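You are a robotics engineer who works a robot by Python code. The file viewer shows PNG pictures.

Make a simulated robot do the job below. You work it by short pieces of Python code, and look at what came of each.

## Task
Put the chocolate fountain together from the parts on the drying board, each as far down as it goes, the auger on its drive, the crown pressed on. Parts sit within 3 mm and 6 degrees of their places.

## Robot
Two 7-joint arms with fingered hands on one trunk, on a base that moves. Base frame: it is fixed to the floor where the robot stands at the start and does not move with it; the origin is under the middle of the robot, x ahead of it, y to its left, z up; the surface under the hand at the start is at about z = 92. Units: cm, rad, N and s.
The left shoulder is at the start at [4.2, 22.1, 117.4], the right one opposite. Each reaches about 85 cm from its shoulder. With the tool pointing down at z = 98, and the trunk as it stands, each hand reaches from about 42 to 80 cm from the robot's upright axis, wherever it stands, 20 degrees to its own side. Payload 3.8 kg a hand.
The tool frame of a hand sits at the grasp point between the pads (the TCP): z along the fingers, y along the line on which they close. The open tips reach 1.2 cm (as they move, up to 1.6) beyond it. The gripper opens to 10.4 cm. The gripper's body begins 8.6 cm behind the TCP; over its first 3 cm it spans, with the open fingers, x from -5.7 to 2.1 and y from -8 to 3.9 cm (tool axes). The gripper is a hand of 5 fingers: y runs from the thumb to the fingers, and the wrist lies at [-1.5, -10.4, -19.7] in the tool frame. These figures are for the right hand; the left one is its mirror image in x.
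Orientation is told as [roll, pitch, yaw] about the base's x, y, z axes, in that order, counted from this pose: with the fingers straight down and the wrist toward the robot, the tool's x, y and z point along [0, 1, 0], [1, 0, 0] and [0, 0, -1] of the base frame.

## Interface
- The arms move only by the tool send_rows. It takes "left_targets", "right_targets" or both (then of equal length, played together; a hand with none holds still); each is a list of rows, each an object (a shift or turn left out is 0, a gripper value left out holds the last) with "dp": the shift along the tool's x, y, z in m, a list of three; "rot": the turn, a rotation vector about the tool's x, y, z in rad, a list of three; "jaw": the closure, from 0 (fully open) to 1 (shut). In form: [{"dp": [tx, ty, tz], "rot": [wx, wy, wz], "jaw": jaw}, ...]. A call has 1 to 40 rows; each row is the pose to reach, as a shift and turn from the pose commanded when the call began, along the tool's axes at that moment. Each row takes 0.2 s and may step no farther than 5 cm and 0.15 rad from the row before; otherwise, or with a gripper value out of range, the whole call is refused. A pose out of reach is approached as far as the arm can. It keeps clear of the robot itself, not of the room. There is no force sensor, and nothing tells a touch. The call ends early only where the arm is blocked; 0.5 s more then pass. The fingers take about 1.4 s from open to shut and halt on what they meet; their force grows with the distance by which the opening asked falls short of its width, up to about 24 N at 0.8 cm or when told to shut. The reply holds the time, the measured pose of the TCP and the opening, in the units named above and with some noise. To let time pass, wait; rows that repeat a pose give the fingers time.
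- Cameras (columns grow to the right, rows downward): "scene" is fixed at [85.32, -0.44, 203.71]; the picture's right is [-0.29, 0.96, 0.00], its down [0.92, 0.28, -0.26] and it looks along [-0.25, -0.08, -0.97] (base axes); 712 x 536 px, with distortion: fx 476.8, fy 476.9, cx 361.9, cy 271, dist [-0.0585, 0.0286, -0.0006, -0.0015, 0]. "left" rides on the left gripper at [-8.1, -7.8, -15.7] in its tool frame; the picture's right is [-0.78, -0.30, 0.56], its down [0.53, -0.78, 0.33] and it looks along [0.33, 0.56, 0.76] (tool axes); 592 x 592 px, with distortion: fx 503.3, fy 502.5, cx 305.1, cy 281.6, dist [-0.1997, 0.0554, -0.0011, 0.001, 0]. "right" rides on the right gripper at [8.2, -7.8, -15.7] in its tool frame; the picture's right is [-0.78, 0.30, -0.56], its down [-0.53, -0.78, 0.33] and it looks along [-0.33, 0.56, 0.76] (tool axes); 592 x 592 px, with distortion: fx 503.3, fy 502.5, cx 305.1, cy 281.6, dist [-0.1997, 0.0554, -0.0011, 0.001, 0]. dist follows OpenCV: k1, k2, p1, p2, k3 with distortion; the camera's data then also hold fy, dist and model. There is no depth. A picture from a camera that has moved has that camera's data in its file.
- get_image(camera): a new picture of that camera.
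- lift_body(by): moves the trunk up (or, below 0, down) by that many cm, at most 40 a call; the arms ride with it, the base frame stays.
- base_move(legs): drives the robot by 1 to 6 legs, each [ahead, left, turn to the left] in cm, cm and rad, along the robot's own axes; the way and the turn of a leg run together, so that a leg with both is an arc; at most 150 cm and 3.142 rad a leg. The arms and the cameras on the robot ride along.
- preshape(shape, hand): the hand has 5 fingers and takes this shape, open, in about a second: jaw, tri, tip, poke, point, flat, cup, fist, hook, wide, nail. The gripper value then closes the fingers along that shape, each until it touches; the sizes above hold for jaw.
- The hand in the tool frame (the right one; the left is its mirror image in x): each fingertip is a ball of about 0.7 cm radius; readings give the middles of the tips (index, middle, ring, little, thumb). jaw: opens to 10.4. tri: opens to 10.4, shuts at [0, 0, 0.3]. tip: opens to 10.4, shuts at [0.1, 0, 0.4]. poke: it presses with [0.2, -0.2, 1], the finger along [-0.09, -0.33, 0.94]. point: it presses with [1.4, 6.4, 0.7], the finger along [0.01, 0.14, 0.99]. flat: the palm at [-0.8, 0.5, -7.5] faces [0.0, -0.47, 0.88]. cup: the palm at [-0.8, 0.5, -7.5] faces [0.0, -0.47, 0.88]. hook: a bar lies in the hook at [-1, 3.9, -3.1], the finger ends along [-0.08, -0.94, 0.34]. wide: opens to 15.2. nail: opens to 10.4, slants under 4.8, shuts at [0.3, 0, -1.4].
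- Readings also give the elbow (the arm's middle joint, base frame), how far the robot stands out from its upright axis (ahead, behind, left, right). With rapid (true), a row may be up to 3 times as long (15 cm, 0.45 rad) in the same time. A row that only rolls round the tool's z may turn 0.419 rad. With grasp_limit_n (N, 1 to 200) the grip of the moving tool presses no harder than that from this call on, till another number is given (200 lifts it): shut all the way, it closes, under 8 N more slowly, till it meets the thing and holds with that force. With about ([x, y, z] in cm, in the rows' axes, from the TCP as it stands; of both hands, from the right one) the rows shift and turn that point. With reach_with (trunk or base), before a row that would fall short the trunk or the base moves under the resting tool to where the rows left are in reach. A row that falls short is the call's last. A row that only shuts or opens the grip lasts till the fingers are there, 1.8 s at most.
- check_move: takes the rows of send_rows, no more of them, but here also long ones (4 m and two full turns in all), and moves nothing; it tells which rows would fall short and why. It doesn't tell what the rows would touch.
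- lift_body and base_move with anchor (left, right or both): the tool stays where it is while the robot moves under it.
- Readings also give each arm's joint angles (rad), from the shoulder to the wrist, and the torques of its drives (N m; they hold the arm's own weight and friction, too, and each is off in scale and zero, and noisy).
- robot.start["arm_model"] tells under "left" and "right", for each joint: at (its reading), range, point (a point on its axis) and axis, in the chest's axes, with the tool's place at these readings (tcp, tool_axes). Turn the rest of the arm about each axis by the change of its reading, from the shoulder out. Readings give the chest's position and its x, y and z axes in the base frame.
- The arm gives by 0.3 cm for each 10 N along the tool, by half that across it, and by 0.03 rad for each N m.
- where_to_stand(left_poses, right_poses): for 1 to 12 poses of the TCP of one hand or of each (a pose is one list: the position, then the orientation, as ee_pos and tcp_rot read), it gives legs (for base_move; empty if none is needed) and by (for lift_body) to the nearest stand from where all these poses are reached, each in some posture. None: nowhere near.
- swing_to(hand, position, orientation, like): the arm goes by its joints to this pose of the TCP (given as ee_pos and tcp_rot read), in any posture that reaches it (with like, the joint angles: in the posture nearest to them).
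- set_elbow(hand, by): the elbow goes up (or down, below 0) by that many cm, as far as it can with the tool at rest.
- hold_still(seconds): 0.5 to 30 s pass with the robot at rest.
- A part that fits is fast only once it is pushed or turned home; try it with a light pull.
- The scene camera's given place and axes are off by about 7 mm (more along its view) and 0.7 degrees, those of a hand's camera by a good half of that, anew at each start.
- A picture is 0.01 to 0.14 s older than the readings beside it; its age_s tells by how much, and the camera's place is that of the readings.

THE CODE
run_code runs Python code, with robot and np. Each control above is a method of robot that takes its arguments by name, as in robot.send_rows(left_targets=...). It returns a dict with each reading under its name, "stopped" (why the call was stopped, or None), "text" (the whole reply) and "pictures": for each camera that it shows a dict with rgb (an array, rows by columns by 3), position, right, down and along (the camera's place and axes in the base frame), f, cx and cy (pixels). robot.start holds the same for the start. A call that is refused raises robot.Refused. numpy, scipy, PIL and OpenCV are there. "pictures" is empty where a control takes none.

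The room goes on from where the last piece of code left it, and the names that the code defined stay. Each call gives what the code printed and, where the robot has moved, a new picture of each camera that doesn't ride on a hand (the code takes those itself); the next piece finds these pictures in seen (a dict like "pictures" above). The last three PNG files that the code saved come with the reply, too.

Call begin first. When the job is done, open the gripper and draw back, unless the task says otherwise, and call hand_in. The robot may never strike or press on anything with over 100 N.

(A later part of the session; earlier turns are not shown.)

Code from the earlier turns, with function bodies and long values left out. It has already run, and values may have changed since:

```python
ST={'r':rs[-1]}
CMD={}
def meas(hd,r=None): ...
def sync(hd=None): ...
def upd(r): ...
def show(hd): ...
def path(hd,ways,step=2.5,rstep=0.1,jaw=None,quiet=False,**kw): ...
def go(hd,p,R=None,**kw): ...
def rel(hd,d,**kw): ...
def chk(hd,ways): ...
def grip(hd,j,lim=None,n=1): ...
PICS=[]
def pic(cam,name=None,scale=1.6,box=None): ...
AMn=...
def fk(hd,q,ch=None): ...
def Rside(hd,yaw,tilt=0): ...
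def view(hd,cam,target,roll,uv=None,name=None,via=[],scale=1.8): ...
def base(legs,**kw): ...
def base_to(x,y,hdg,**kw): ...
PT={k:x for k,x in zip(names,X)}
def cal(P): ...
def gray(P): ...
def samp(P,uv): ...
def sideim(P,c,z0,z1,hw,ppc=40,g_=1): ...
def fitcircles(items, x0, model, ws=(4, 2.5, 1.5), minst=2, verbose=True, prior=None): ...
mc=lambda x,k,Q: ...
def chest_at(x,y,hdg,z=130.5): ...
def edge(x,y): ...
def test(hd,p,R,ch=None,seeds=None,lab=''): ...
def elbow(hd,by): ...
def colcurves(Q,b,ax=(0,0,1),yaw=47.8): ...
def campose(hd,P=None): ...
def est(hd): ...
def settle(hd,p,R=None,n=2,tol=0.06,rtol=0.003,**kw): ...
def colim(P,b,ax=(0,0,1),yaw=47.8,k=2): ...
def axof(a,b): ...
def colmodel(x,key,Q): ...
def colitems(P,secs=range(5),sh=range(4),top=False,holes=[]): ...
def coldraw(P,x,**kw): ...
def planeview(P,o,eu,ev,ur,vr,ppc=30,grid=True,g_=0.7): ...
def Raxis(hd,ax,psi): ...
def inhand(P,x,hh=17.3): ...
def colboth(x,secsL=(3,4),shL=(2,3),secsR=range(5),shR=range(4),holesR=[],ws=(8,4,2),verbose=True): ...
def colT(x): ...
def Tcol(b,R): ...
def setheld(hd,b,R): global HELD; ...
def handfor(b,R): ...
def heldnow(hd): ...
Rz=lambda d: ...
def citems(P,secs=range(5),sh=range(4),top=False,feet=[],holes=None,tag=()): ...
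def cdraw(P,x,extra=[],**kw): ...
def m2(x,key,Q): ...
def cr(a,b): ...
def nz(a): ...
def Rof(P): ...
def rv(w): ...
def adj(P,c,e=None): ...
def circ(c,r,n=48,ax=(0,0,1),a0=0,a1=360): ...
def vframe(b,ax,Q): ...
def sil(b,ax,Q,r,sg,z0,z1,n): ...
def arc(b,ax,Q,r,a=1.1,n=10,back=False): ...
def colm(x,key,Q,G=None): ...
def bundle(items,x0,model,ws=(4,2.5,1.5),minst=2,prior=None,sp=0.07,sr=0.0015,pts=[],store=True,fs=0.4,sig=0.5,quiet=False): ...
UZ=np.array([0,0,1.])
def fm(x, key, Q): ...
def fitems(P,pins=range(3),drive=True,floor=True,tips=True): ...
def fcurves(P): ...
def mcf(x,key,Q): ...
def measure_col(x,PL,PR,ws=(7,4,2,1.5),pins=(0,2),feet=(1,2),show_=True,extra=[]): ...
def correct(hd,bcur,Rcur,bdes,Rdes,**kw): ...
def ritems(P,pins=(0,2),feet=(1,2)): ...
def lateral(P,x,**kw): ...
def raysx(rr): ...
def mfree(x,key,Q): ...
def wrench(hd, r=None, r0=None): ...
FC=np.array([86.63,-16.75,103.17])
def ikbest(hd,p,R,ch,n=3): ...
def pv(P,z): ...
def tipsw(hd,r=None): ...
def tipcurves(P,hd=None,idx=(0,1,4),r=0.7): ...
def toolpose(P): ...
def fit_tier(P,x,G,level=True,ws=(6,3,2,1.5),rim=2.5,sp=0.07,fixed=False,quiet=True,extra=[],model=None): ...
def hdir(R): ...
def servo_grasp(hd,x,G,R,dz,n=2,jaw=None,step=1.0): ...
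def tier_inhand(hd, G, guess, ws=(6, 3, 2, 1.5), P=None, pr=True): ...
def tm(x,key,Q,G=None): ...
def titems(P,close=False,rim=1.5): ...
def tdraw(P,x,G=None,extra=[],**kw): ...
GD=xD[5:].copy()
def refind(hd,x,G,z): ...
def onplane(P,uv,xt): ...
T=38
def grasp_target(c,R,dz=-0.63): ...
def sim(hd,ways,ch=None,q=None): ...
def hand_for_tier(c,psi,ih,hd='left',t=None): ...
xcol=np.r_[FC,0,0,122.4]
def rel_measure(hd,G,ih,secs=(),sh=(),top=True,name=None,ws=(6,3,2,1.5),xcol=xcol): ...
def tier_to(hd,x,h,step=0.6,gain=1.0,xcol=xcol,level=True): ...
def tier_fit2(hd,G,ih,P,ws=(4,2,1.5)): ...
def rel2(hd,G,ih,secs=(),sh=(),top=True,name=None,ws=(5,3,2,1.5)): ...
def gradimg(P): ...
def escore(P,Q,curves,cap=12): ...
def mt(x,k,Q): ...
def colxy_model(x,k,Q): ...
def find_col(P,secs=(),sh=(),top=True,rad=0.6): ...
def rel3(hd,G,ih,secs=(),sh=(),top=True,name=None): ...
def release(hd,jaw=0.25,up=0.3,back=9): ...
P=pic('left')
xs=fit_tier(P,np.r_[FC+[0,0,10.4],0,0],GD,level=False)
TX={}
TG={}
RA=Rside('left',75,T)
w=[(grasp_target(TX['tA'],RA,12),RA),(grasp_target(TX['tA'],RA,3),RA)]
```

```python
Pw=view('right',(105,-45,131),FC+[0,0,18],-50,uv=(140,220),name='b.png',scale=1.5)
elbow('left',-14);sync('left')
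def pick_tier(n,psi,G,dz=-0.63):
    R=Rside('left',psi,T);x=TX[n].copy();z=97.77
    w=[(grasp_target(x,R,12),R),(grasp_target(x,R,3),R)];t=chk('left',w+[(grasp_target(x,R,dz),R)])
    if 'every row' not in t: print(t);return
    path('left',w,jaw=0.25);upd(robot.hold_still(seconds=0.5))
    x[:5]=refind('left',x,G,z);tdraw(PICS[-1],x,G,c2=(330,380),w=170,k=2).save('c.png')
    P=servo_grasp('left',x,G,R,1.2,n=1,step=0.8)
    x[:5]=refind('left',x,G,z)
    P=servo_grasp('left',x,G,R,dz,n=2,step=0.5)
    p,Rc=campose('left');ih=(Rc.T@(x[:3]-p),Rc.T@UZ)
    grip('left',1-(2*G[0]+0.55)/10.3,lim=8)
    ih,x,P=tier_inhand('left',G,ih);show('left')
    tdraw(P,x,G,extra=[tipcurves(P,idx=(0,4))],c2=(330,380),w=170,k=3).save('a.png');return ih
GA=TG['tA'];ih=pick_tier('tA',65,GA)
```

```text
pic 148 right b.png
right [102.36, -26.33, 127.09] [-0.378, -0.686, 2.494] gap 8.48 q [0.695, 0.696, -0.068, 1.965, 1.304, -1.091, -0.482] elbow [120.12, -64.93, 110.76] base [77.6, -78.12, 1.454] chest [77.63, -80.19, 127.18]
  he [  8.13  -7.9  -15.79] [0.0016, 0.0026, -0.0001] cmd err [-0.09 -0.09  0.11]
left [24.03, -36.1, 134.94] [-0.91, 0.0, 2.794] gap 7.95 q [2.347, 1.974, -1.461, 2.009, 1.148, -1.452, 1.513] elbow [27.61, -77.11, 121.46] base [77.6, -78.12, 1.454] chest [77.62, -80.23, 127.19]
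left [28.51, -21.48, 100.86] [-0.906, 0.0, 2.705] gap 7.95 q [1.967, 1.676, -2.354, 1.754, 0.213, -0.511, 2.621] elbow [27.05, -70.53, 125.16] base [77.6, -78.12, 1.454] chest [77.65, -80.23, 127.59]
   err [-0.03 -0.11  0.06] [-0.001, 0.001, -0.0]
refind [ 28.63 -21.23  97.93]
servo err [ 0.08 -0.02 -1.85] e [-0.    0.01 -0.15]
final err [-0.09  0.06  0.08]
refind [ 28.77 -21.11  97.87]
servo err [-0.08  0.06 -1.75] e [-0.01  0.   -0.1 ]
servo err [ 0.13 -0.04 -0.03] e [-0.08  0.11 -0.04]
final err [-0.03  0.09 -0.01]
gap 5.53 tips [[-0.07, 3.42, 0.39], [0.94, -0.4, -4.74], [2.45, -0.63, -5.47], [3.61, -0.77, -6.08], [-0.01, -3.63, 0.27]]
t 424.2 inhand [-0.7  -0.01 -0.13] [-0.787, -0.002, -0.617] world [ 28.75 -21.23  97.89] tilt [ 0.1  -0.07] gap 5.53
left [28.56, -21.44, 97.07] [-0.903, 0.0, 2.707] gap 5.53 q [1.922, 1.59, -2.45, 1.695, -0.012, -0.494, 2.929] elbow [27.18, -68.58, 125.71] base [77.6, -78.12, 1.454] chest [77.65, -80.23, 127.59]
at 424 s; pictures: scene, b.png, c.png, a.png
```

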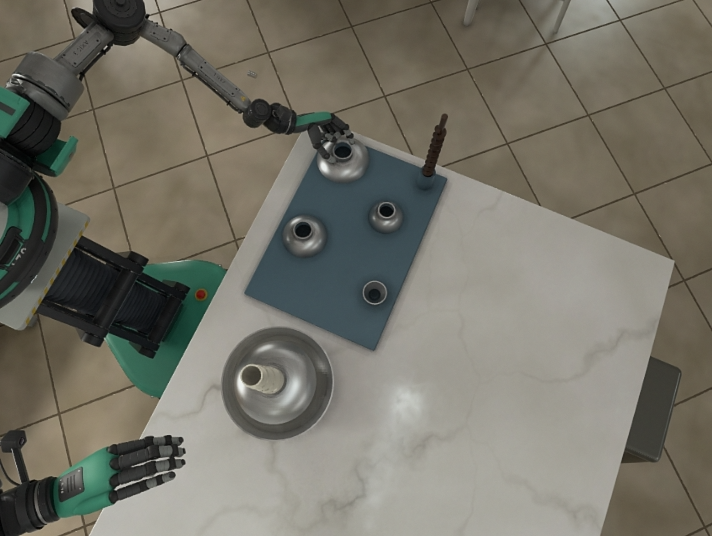

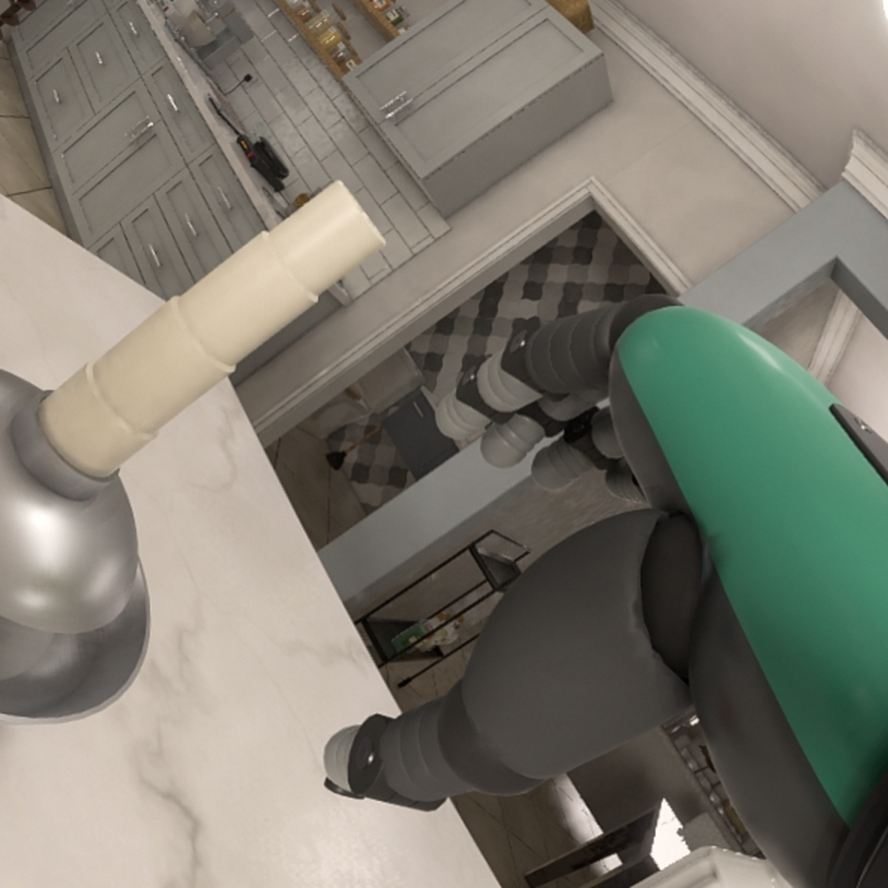

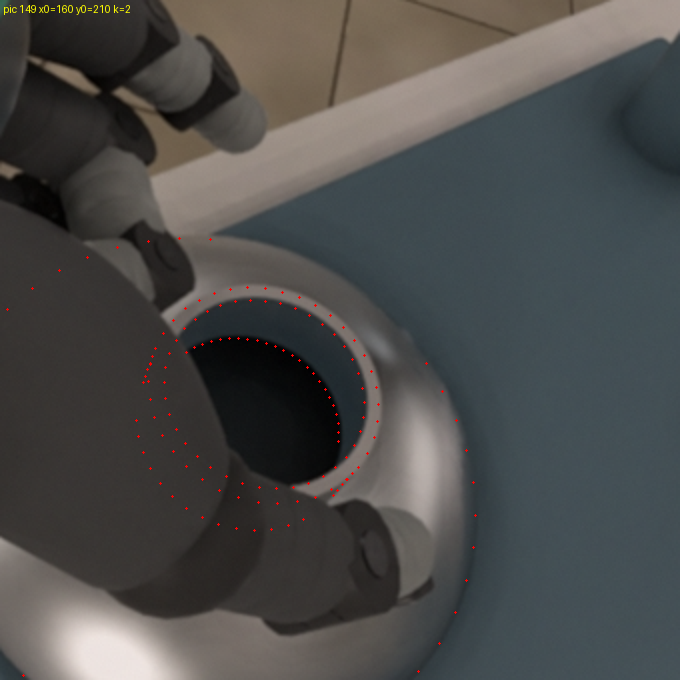

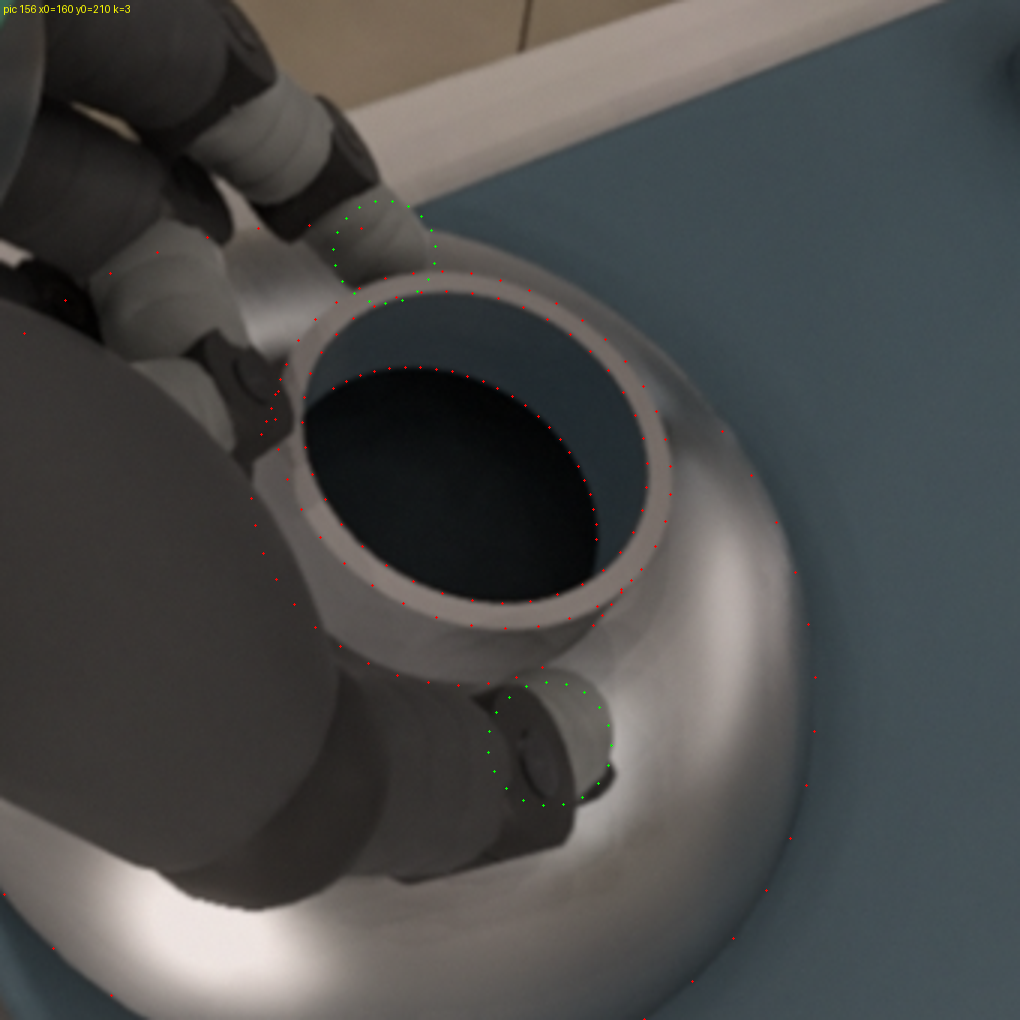

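```python
def pinch_lift(G,ih):
    grip('left',1-(2*G[0]-0.87)/10.3,lim=8);upd(robot.hold_still(seconds=1.5));print(ST['r']['left_fingertips'])
    ih,x,P=tier_inhand('left',G,ih,ws=(8,5,3,2,1.5))
    rel('left',(0,0,1.4),step=0.35,quiet=True)
    ih,x,P=tier_inhand('left',G,ih,ws=(8,5,3,2,1.5))
    upd(robot.hold_still(seconds=4))
    ih,x,P=tier_inhand('left',G,ih)
    tdraw(P,x,G,extra=[tipcurves(P,idx=(0,4))],c2=(330,380),w=170,k=2).save('a.png');return ih
ih=pinch_lift(GA,ih)
wA=[((32,-21,106),Rside('left',55,T)),((52,-20,118),Rside('left',40,T)),((68,-19,138),Rside('left',22,T)),hand_for_tier(FC+[0,0,34.0],15,ih)]
print(chk('left',wA+[hand_for_tier(FC+[0,0,15],15,ih)]));sim('left',wA)
```

```text
gap 4.39 tips [[-0.04, 2.89, 0.48], [0.88, -0.32, -5.38], [2.43, -0.71, -6.0], [3.63, -0.83, -6.69], [-0.01, -3.11, 0.28]]
[[-0.04, 2.89, 0.48], [0.87, -0.25, -5.89], [2.37, -0.47, -6.5], [3.71, -0.57, -7.01], [-0.01, -3.11, 0.28]]
t 427.0 inhand [-0.68 -0.07 -0.14] [-0.791, 0.003, -0.612] world [ 28.74 -21.16  97.87] tilt [ 0.09 -0.01] gap 4.25
t 428.3 inhand [-0.67 -0.12 -0.15] [-0.797, -0.002, -0.604] world [ 28.92 -21.21  99.23] tilt [0.67 0.45] gap 4.4
t 432.3 inhand [-0.64 -0.09 -0.11] [-0.803, 0.0, -0.596] world [ 28.88 -21.18  99.19] tilt [0.8  1.02] gap 4.38
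every row is in reach
left fingertips at the last pose, as now bent (base frame): [[85.9, -14.0, 117.3], [81.4, -18.4, 120.2], [80.0, -19.0, 119.3], [79.0, -19.4, 118.7], [87.3, -19.7, 117.3]]
  sim: worst mg 0.29 err 0.00 q [ 1.87  0.54 -1.37  1.48  1.19 -1.01  1.79] elbow [ 46.64 -47.04 135.13] min elbow z 125
at 432 s; pictures: scene, a.png
```

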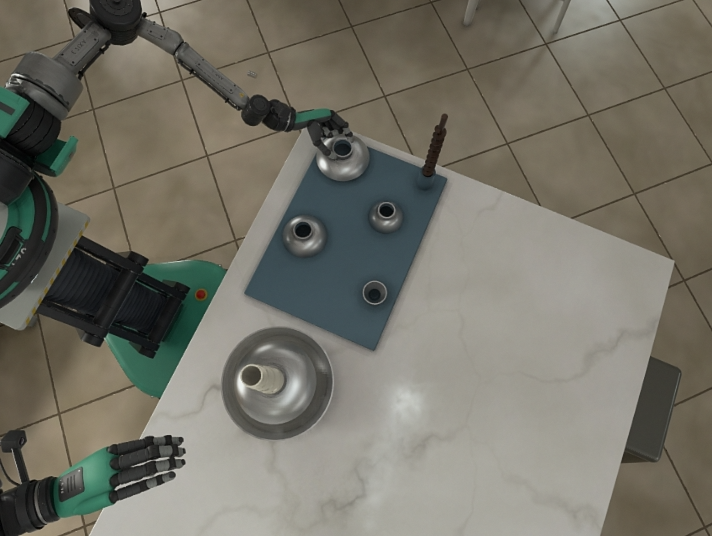

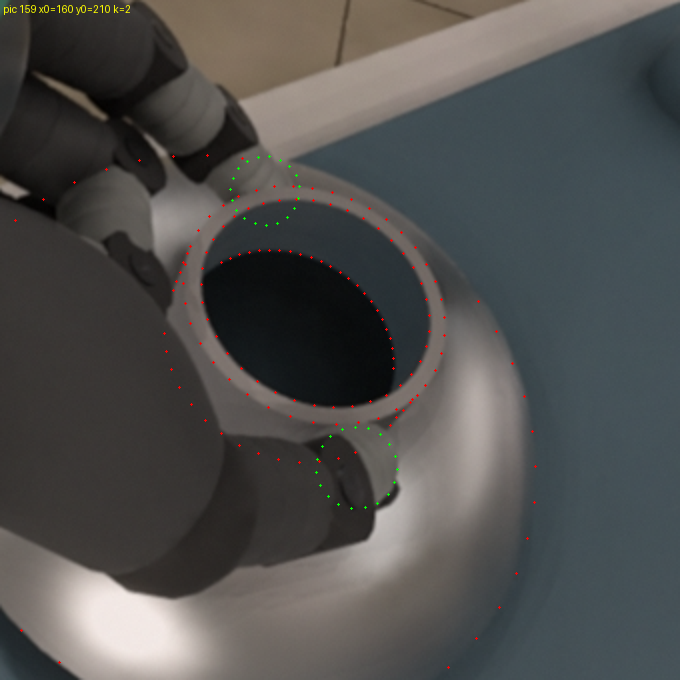

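```python
def carry(G,ih,w,psi):
    for wp in w:
        r=path('left',[wp],step=2,rstep=0.05,quiet=True)
        ih,x,P=tier_inhand('left',G,ih)
        if r['stopped'] or ST['r']['left_finger_gap']<2*G[0]-1.2 or np.linalg.norm(meas('left')[0]-CMD['left'][0])>1: raise Exception('check')
    path('left',[hand_for_tier(FC+[0,0,34.0],psi,ih)],step=1.5,rstep=0.05)
    ih,x,P=tier_inhand('left',G,ih);return ih,x
def side_check(G,x,name='b.png'):
    P=pic('right');Q=cal(P)
    tdraw(P,x,G,extra=[np.vstack([colm(xcol,k,Q) for _,k,_ in citems(P,secs=(2,3,4),sh=(1,2,3),top=True)])],c3=x[:3]-[0,0,2],w=140,k=3).save(name)
ih,x=carry(GA,ih,wA[:3],15)
tier_to('left',x,30.0,step=1)
ih,x,P,ov,ow=rel3('left',GA,ih,name='a.png');side_check(GA,x)
```

```text
t 433.8 inhand [-0.66 -0.07 -0.13] [-0.8, -0.004, -0.6] world [ 32.09 -20.94 106.76] tilt [1.16 0.78] gap 4.33
t 436.8 inhand [-0.65 -0.11 -0.12] [-0.803, 0.006, -0.596] world [ 52.38 -19.91 118.52] tilt [0.87 1.17] gap 4.31
t 439.9 inhand [-0.63 -0.1  -0.12] [-0.805, -0.0, -0.594] world [ 68.22 -19.03 138.48] tilt [1.46 0.85] gap 4.31
left [86.47, -16.59, 136.42] [-0.934, 0.008, 1.832] gap 4.31 q [2.044, 0.55, -1.609, 1.478, 1.33, -0.878, 1.838] elbow [46.35, -48.41, 138.72] base [77.6, -78.12, 1.454] chest [77.53, -80.29, 127.79]
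   err [ 0.13  0.14 -0.17] [-0.008, -0.001, -0.001]
t 443.0 inhand [-0.64 -0.09 -0.11] [-0.808, 0.004, -0.589] world [ 86.61 -16.62 137.2 ] tilt [0.1  0.64] gap 4.31
t 444.4 off vision [ 0.06 -0.25] off cam [ 0.01 -0.04] off ee [-0.09 -0.07] h 29.82 29.70 dz -0.03 tilt [ 0.55 -0.62] inhand [-0.61 -0.09 -0.1 ] gap 4.31 tau [16.24, -1.07, 8.48, -2.87, -0.52, 1.1, -0.12]
at 444 s; pictures: scene, a.png, b.png
```

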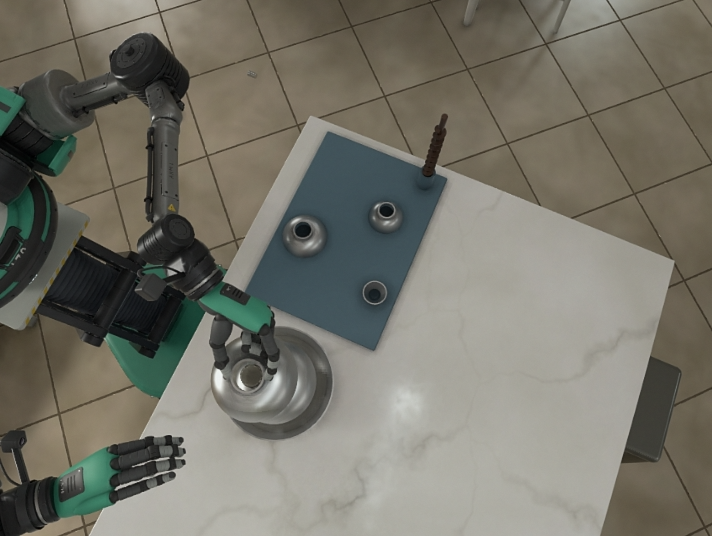

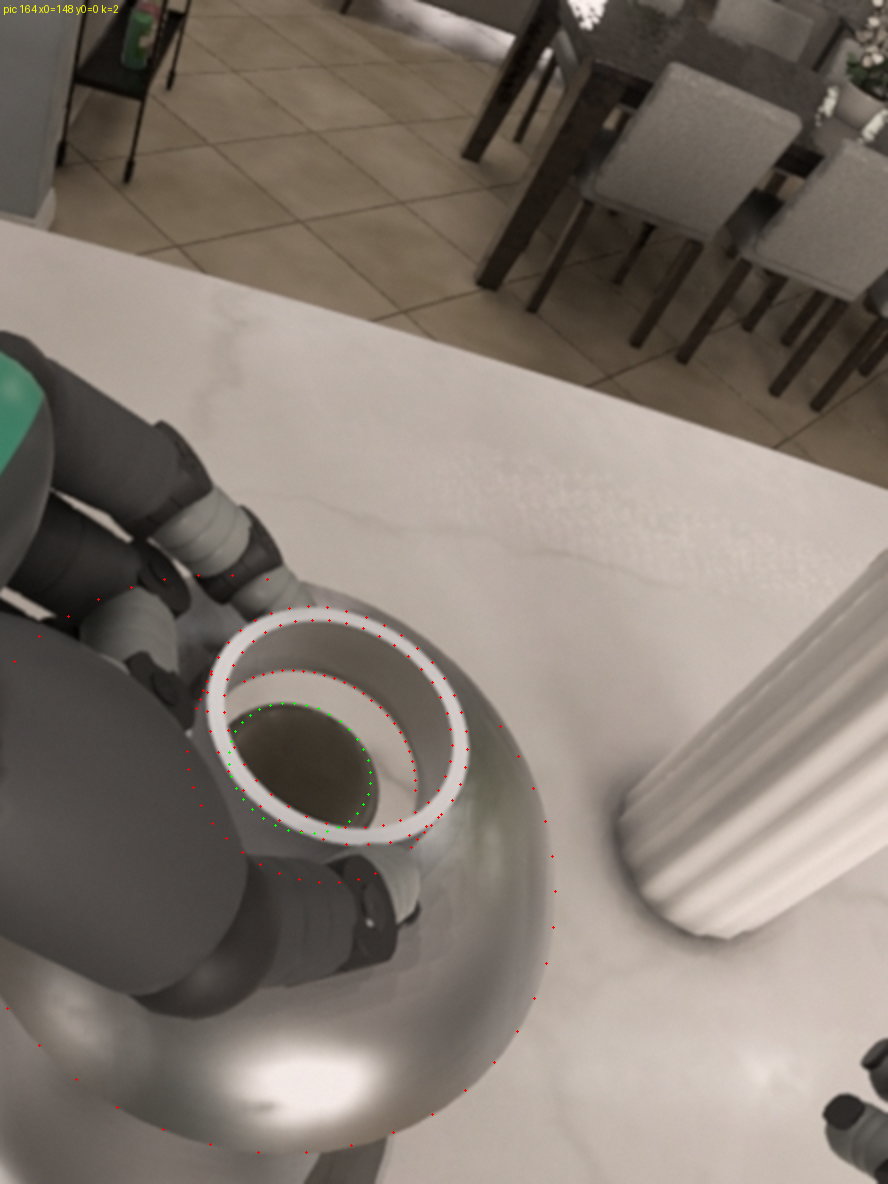

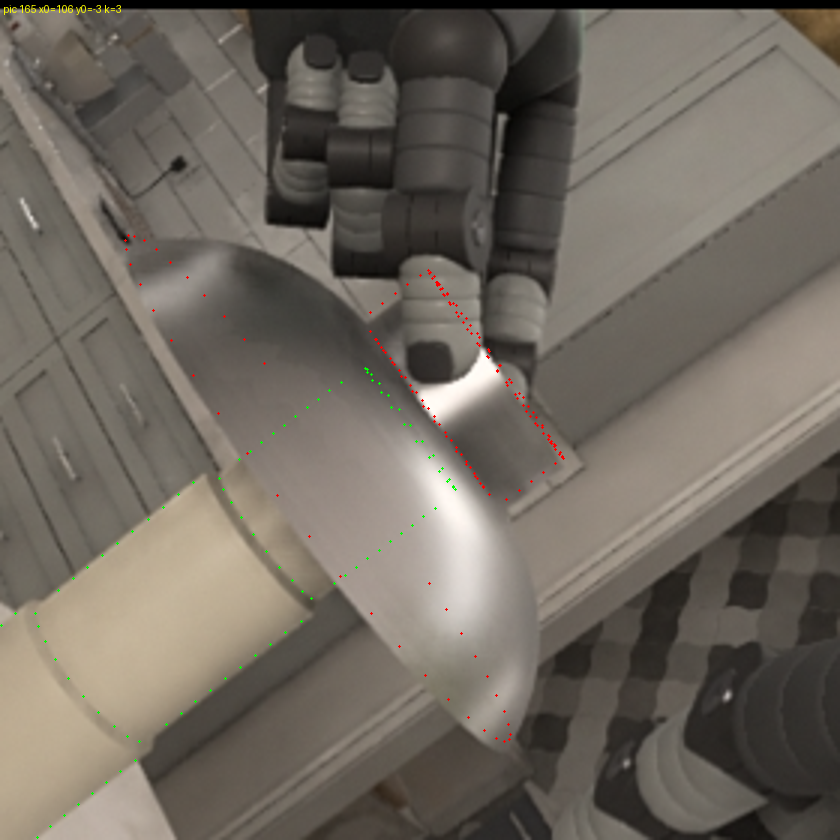

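```python
rel('left',(0,0.05,-3.7),step=0.7,quiet=True)
ih,x,P,ov,ow=rel3('left',GA,ih,name='c.png')
c=np.clip(-(ov+ow)/2,-0.2,0.2);rel('left',(c[0],c[1],-0.3),quiet=True);rel('left',(0,0,-4.6),step=0.6,quiet=True)
ih,x,P,ov,ow=rel3('left',GA,ih,secs=(4,),sh=(3,),name='a.png');side_check(GA,x)
```

```text
t 446.2 off vision [ 0.04 -0.14] off cam [ 0.01 -0.1 ] off ee [ 0.07 -0.  ] h 26.20 26.09 dz 0.03 tilt [ 0.37 -0.58] inhand [-0.62 -0.09 -0.12] gap 4.31 tau [16.65, -0.67, 8.74, -2.82, -0.53, 1.02, -0.11]
t 449.0 off vision [0.04 0.15] off cam [-0.18  0.04] off ee [-0.29  0.11] h 21.38 21.39 dz 0.11 tilt [ 0.77 -0.69] inhand [-0.63 -0.1  -0.14] gap 4.31 tau [16.36, -1.44, 9.02, -2.34, -0.61, 1.01, -0.1]
at 449 s; pictures: scene, c.png, a.png, b.png
```

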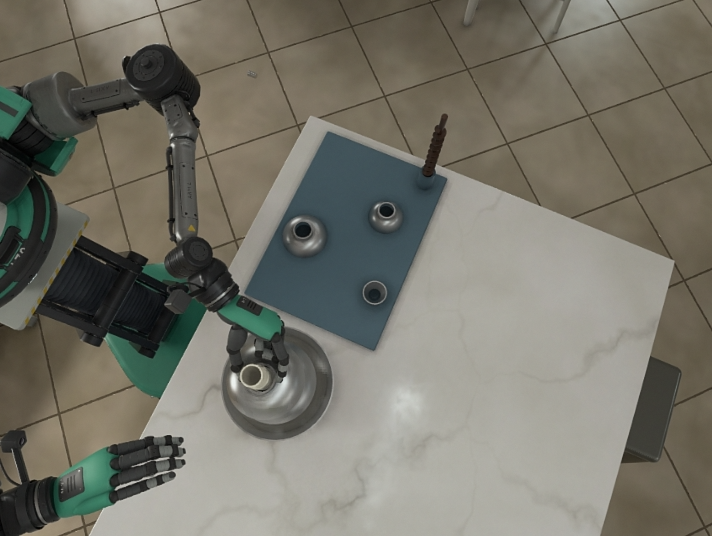

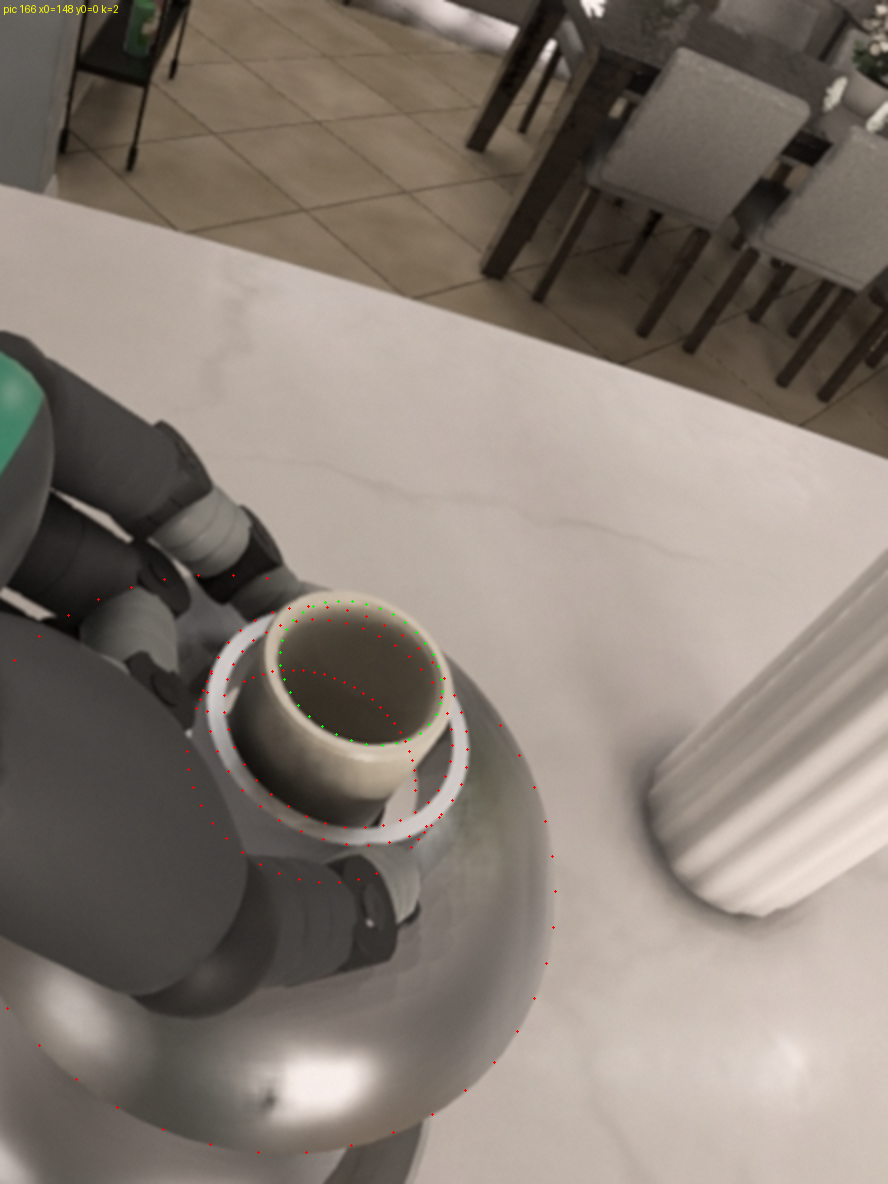

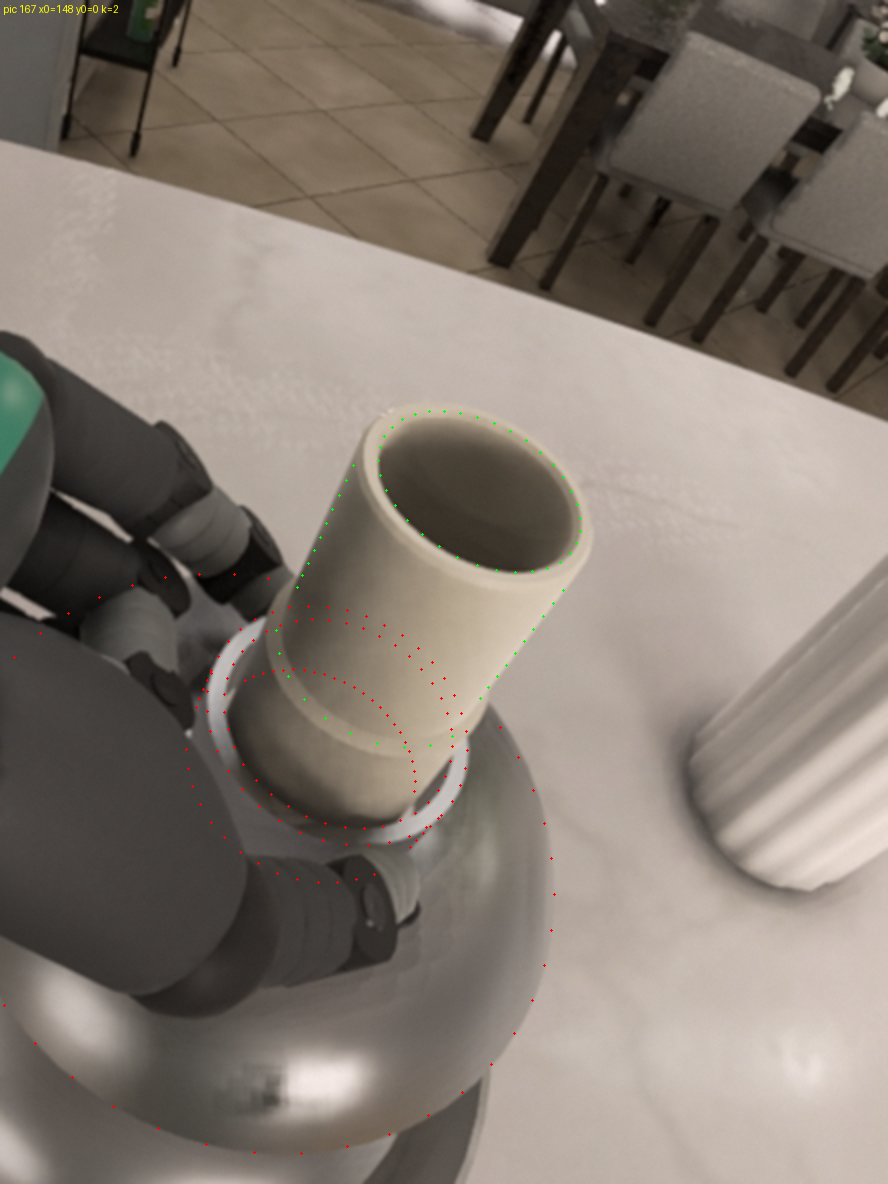

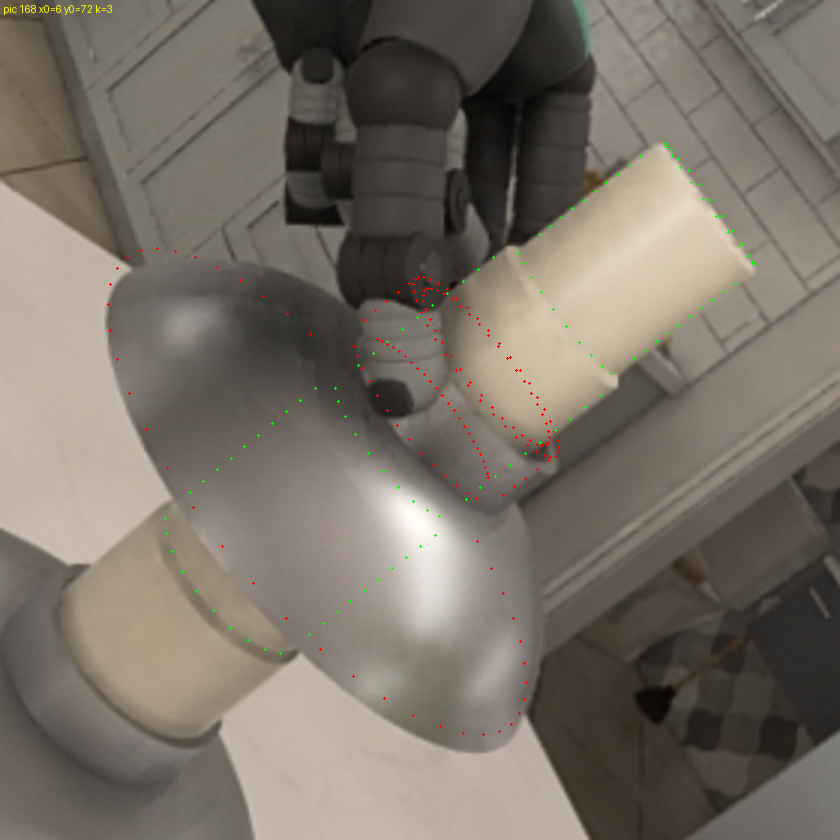

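```python
def seat(G,ih,x,hgoal,secs,sh,top=False):
    r0=ST['r'];h_=x[2]-FC[2]
    for i in range(12):
        dz=1.0 if h_-hgoal>1.3 else max(0.3,h_-hgoal-0.1)
        rel('left',(0,0,-dz),step=0.35,quiet=True)
        ih,x,P,ov,ow=rel3('left',G,ih,secs=secs,sh=sh,top=top,name='a.png');Fw=wrench('left',r0=r0);print('   F',Fw);h_=x[2]-FC[2]
        if Fw[2]>4.5 or abs(np.degrees(x[3:5])).max()>5 or h_<hgoal-0.35:break
    return ih,x
rel('left',(-0.04,-0.15,-0.3),quiet=True);x[2]-=0.3
ih,x=seat(GA,ih,x,15.37,(3,4),(2,3));side_check(GA,x)
```

```text
t 450.4 off vision [0.11 0.11] off cam [-0.09 -0.08] off ee [-0.13  0.03] h 19.92 19.96 dz 0.00 tilt [ 1.18 -0.54] inhand [-0.62 -0.08 -0.12] gap 4.32 tau [16.07, -0.85, 9.08, -1.89, -0.68, 0.97, -0.05]
   F [-1.35 -0.73  0.28]
t 451.5 off vision [0.13 0.18] off cam [-0.12 -0.03] off ee [-0.11 -0.03] h 19.10 18.95 dz -0.00 tilt [ 1.54 -0.43] inhand [-0.64 -0.08 -0.1 ] gap 4.33 tau [16.07, -0.83, 9.05, -1.73, -0.58, 0.92, -0.07]
   F [-0.78  0.13  0.25]
t 452.6 off vision [0.1  0.16] off cam [-0.01 -0.13] off ee [-0.15 -0.12] h 18.05 18.02 dz -0.00 tilt [ 0.89 -0.17] inhand [-0.64 -0.07 -0.14] gap 4.33 tau [16.5, -1.11, 9.05, -1.74, -0.5, 0.85, -0.11]
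   F [-0.79  0.36 -0.02]
t 453.8 off vision [0.12 0.16] off cam [-0.12  0.  ] off ee [-0.   -0.03] h 17.00 16.91 dz -0.00 tilt [-0.   -0.53] inhand [-0.64 -0.07 -0.11] gap 4.25 tau [17.26, -1.12, 9.14, -1.57, -0.59, 0.91, -0.03]
   F [-0.37  1.02 -0.91]
t 455.1 off vision [0.08 0.19] off cam [-0.17 -0.09] off ee [-0.23 -0.12] h 16.08 15.89 dz -0.00 tilt [ 0.53 -1.05] inhand [-0.68 -0.08 -0.12] gap 4.35 tau [16.55, -1.39, 9.09, -1.34, -0.52, 0.85, -0.1]
   F [-0.8   1.07 -0.14]
t 456.0 off vision [0.1  0.15] off cam [-0.17 -0.05] off ee [-0.2   0.07] h 15.63 15.55 dz 0.00 tilt [ 0.52 -0.84] inhand [-0.71 -0.04 -0.13] gap 4.38 tau [15.71, -0.99, 7.87, -0.54, -0.36, 0.59, -0.13]
   F [1.66 4.09 0.95]
t 456.7 off vision [0.11 0.15] off cam [-0.19 -0.04] off ee [-0.05 -0.15] h 15.59 15.30 dz 0.00 tilt [ 0.51 -0.72] inhand [-0.75 -0.03 -0.14] gap 4.42 tau [13.01, -0.92, 6.57, -0.15, -0.03, 0.37, -0.24]
   F [1.76 4.55 4.36]
t 457.3 off vision [0.11 0.14] off cam [-0.05  0.03] off ee [-0.03 -0.04] h 15.44 15.41 dz -0.00 tilt [ 0.53 -0.82] inhand [-0.84 -0.04 -0.19] gap 4.36 tau [11.34, -2.12, 5.48, -0.22, 0.12, 0.24, -0.35]
   F [-1.54  1.69  7.63]
at 457 s; pictures: scene, a.png, b.png
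```

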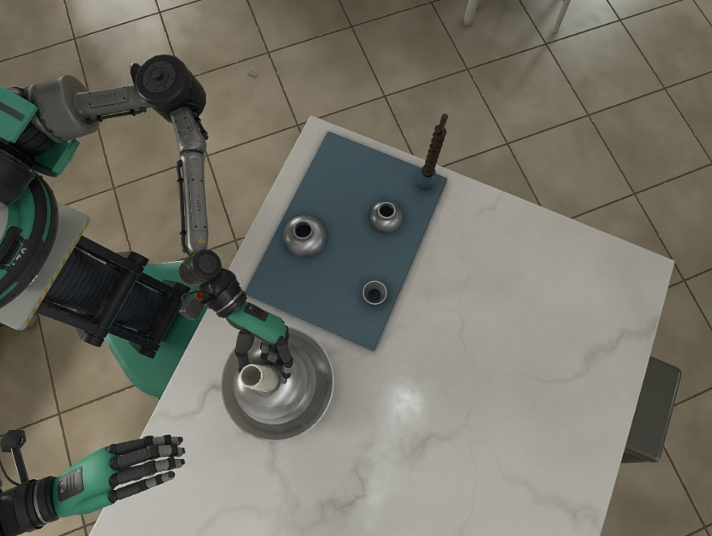

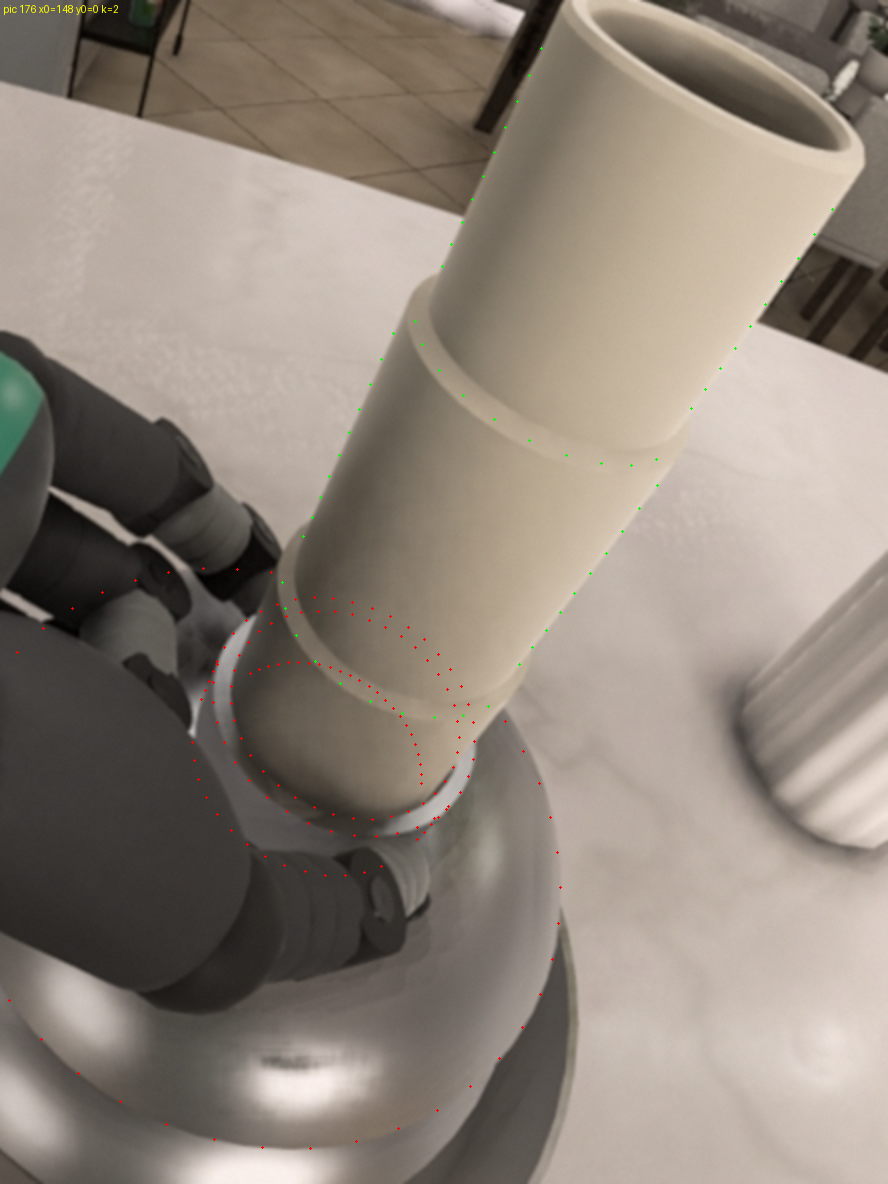

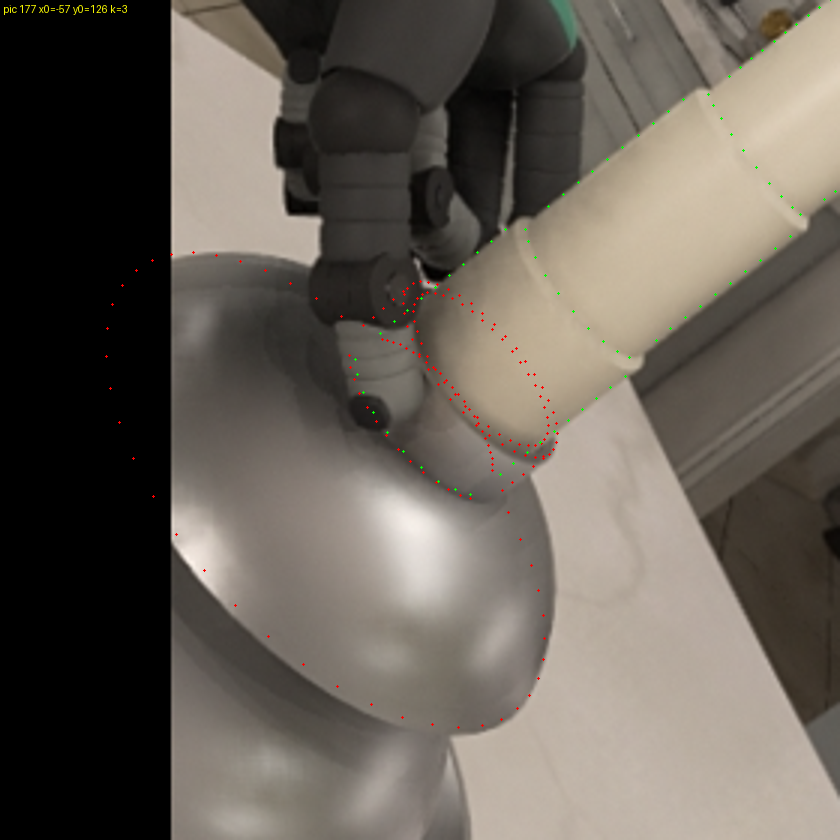

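```python
release('left',up=0.45,back=9)
P=pic('left');xs=fit_tier(P,np.r_[FC+[0,0,15.4],0,0],GA,level=False);print(xs[:3]-FC,np.degrees(xs[3:5]))
tdraw(P,xs,GA).save('b.png')
path('left',[((66,-22,120),Rside('left',30,T))])
GB=TG['tB'];ih=pick_tier('tB',45,GB)
```

```text
gap 8.02 tips [[0.01, 4.55, 0.39], [0.85, -0.28, -4.91], [2.51, -0.66, -5.7], [3.59, -0.78, -6.3], [0.02, -4.72, 0.32]]
left [77.47, -19.28, 121.87] [-0.938, -0.009, 1.832] gap 8.02 q [1.866, 0.932, -1.749, 1.899, 0.969, -0.679, 2.042] elbow [36.73, -52.14, 132.22] base [77.59, -78.12, 1.454] chest [77.5, -80.29, 127.72]
   err [ 0.01  0.01 -0.03] [-0.001, 0.001, -0.001]
[-0.15 -0.12 15.51] [ 0.71 -0.38]
left [65.87, -22.07, 120.01] [-0.903, -0.001, 2.098] gap 8.02 q [1.847, 1.251, -1.742, 2.157, 0.808, -0.876, 2.189] elbow [30.65, -59.05, 130.43] base [77.59, -78.12, 1.454] chest [77.45, -80.27, 128.07]
   err [-0.13 -0.07  0.01] [-0.001, 0.004, 0.004]
left [51.31, -24.19, 100.77] [-0.909, -0.002, 2.357] gap 8.02 q [1.436, 1.496, -1.922, 2.115, 0.003, -0.696, 2.77] elbow [27.83, -65.79, 126.26] base [77.6, -78.12, 1.454] chest [77.48, -80.22, 128.07]
   err [-0.07 -0.08 -0.05] [0.002, 0.0, 0.001]
refind [ 51.57 -24.1   98.  ]
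servo err [ 0.02  0.04 -1.74] e [-0.    0.02 -0.24]
final err [-0.02 -0.05  0.1 ]
refind [ 51.65 -24.11  97.89]
servo err [-0.02 -0.05 -1.73] e [-0.01  0.02 -0.12]
servo err [-0.02  0.   -0.03] e [ 0.24  0.08 -0.05]
final err [-0.02 -0.   -0.02]
gap 5.17 tips [[0.03, 3.2, 0.41], [0.83, -0.36, -4.7], [2.48, -0.75, -5.63], [3.63, -0.89, -6.16], [-0.01, -3.43, 0.25]]
t 470.2 inhand [-0.61 -0.05 -0.13] [-0.788, -0.006, -0.616] world [ 51.41 -24.15  97.81] tilt [ 0.29 -0.24] gap 5.17
left [51.3, -24.22, 97.21] [-0.908, -0.001, 2.359] gap 5.17 q [1.452, 1.428, -2.04, 2.047, -0.145, -0.698, 2.932] elbow [28.49, -64.1, 125.96] base [77.6, -78.12, 1.454] chest [77.48, -80.24, 128.07]
at 470 s; pictures: scene, b.png, c.png, a.png
```

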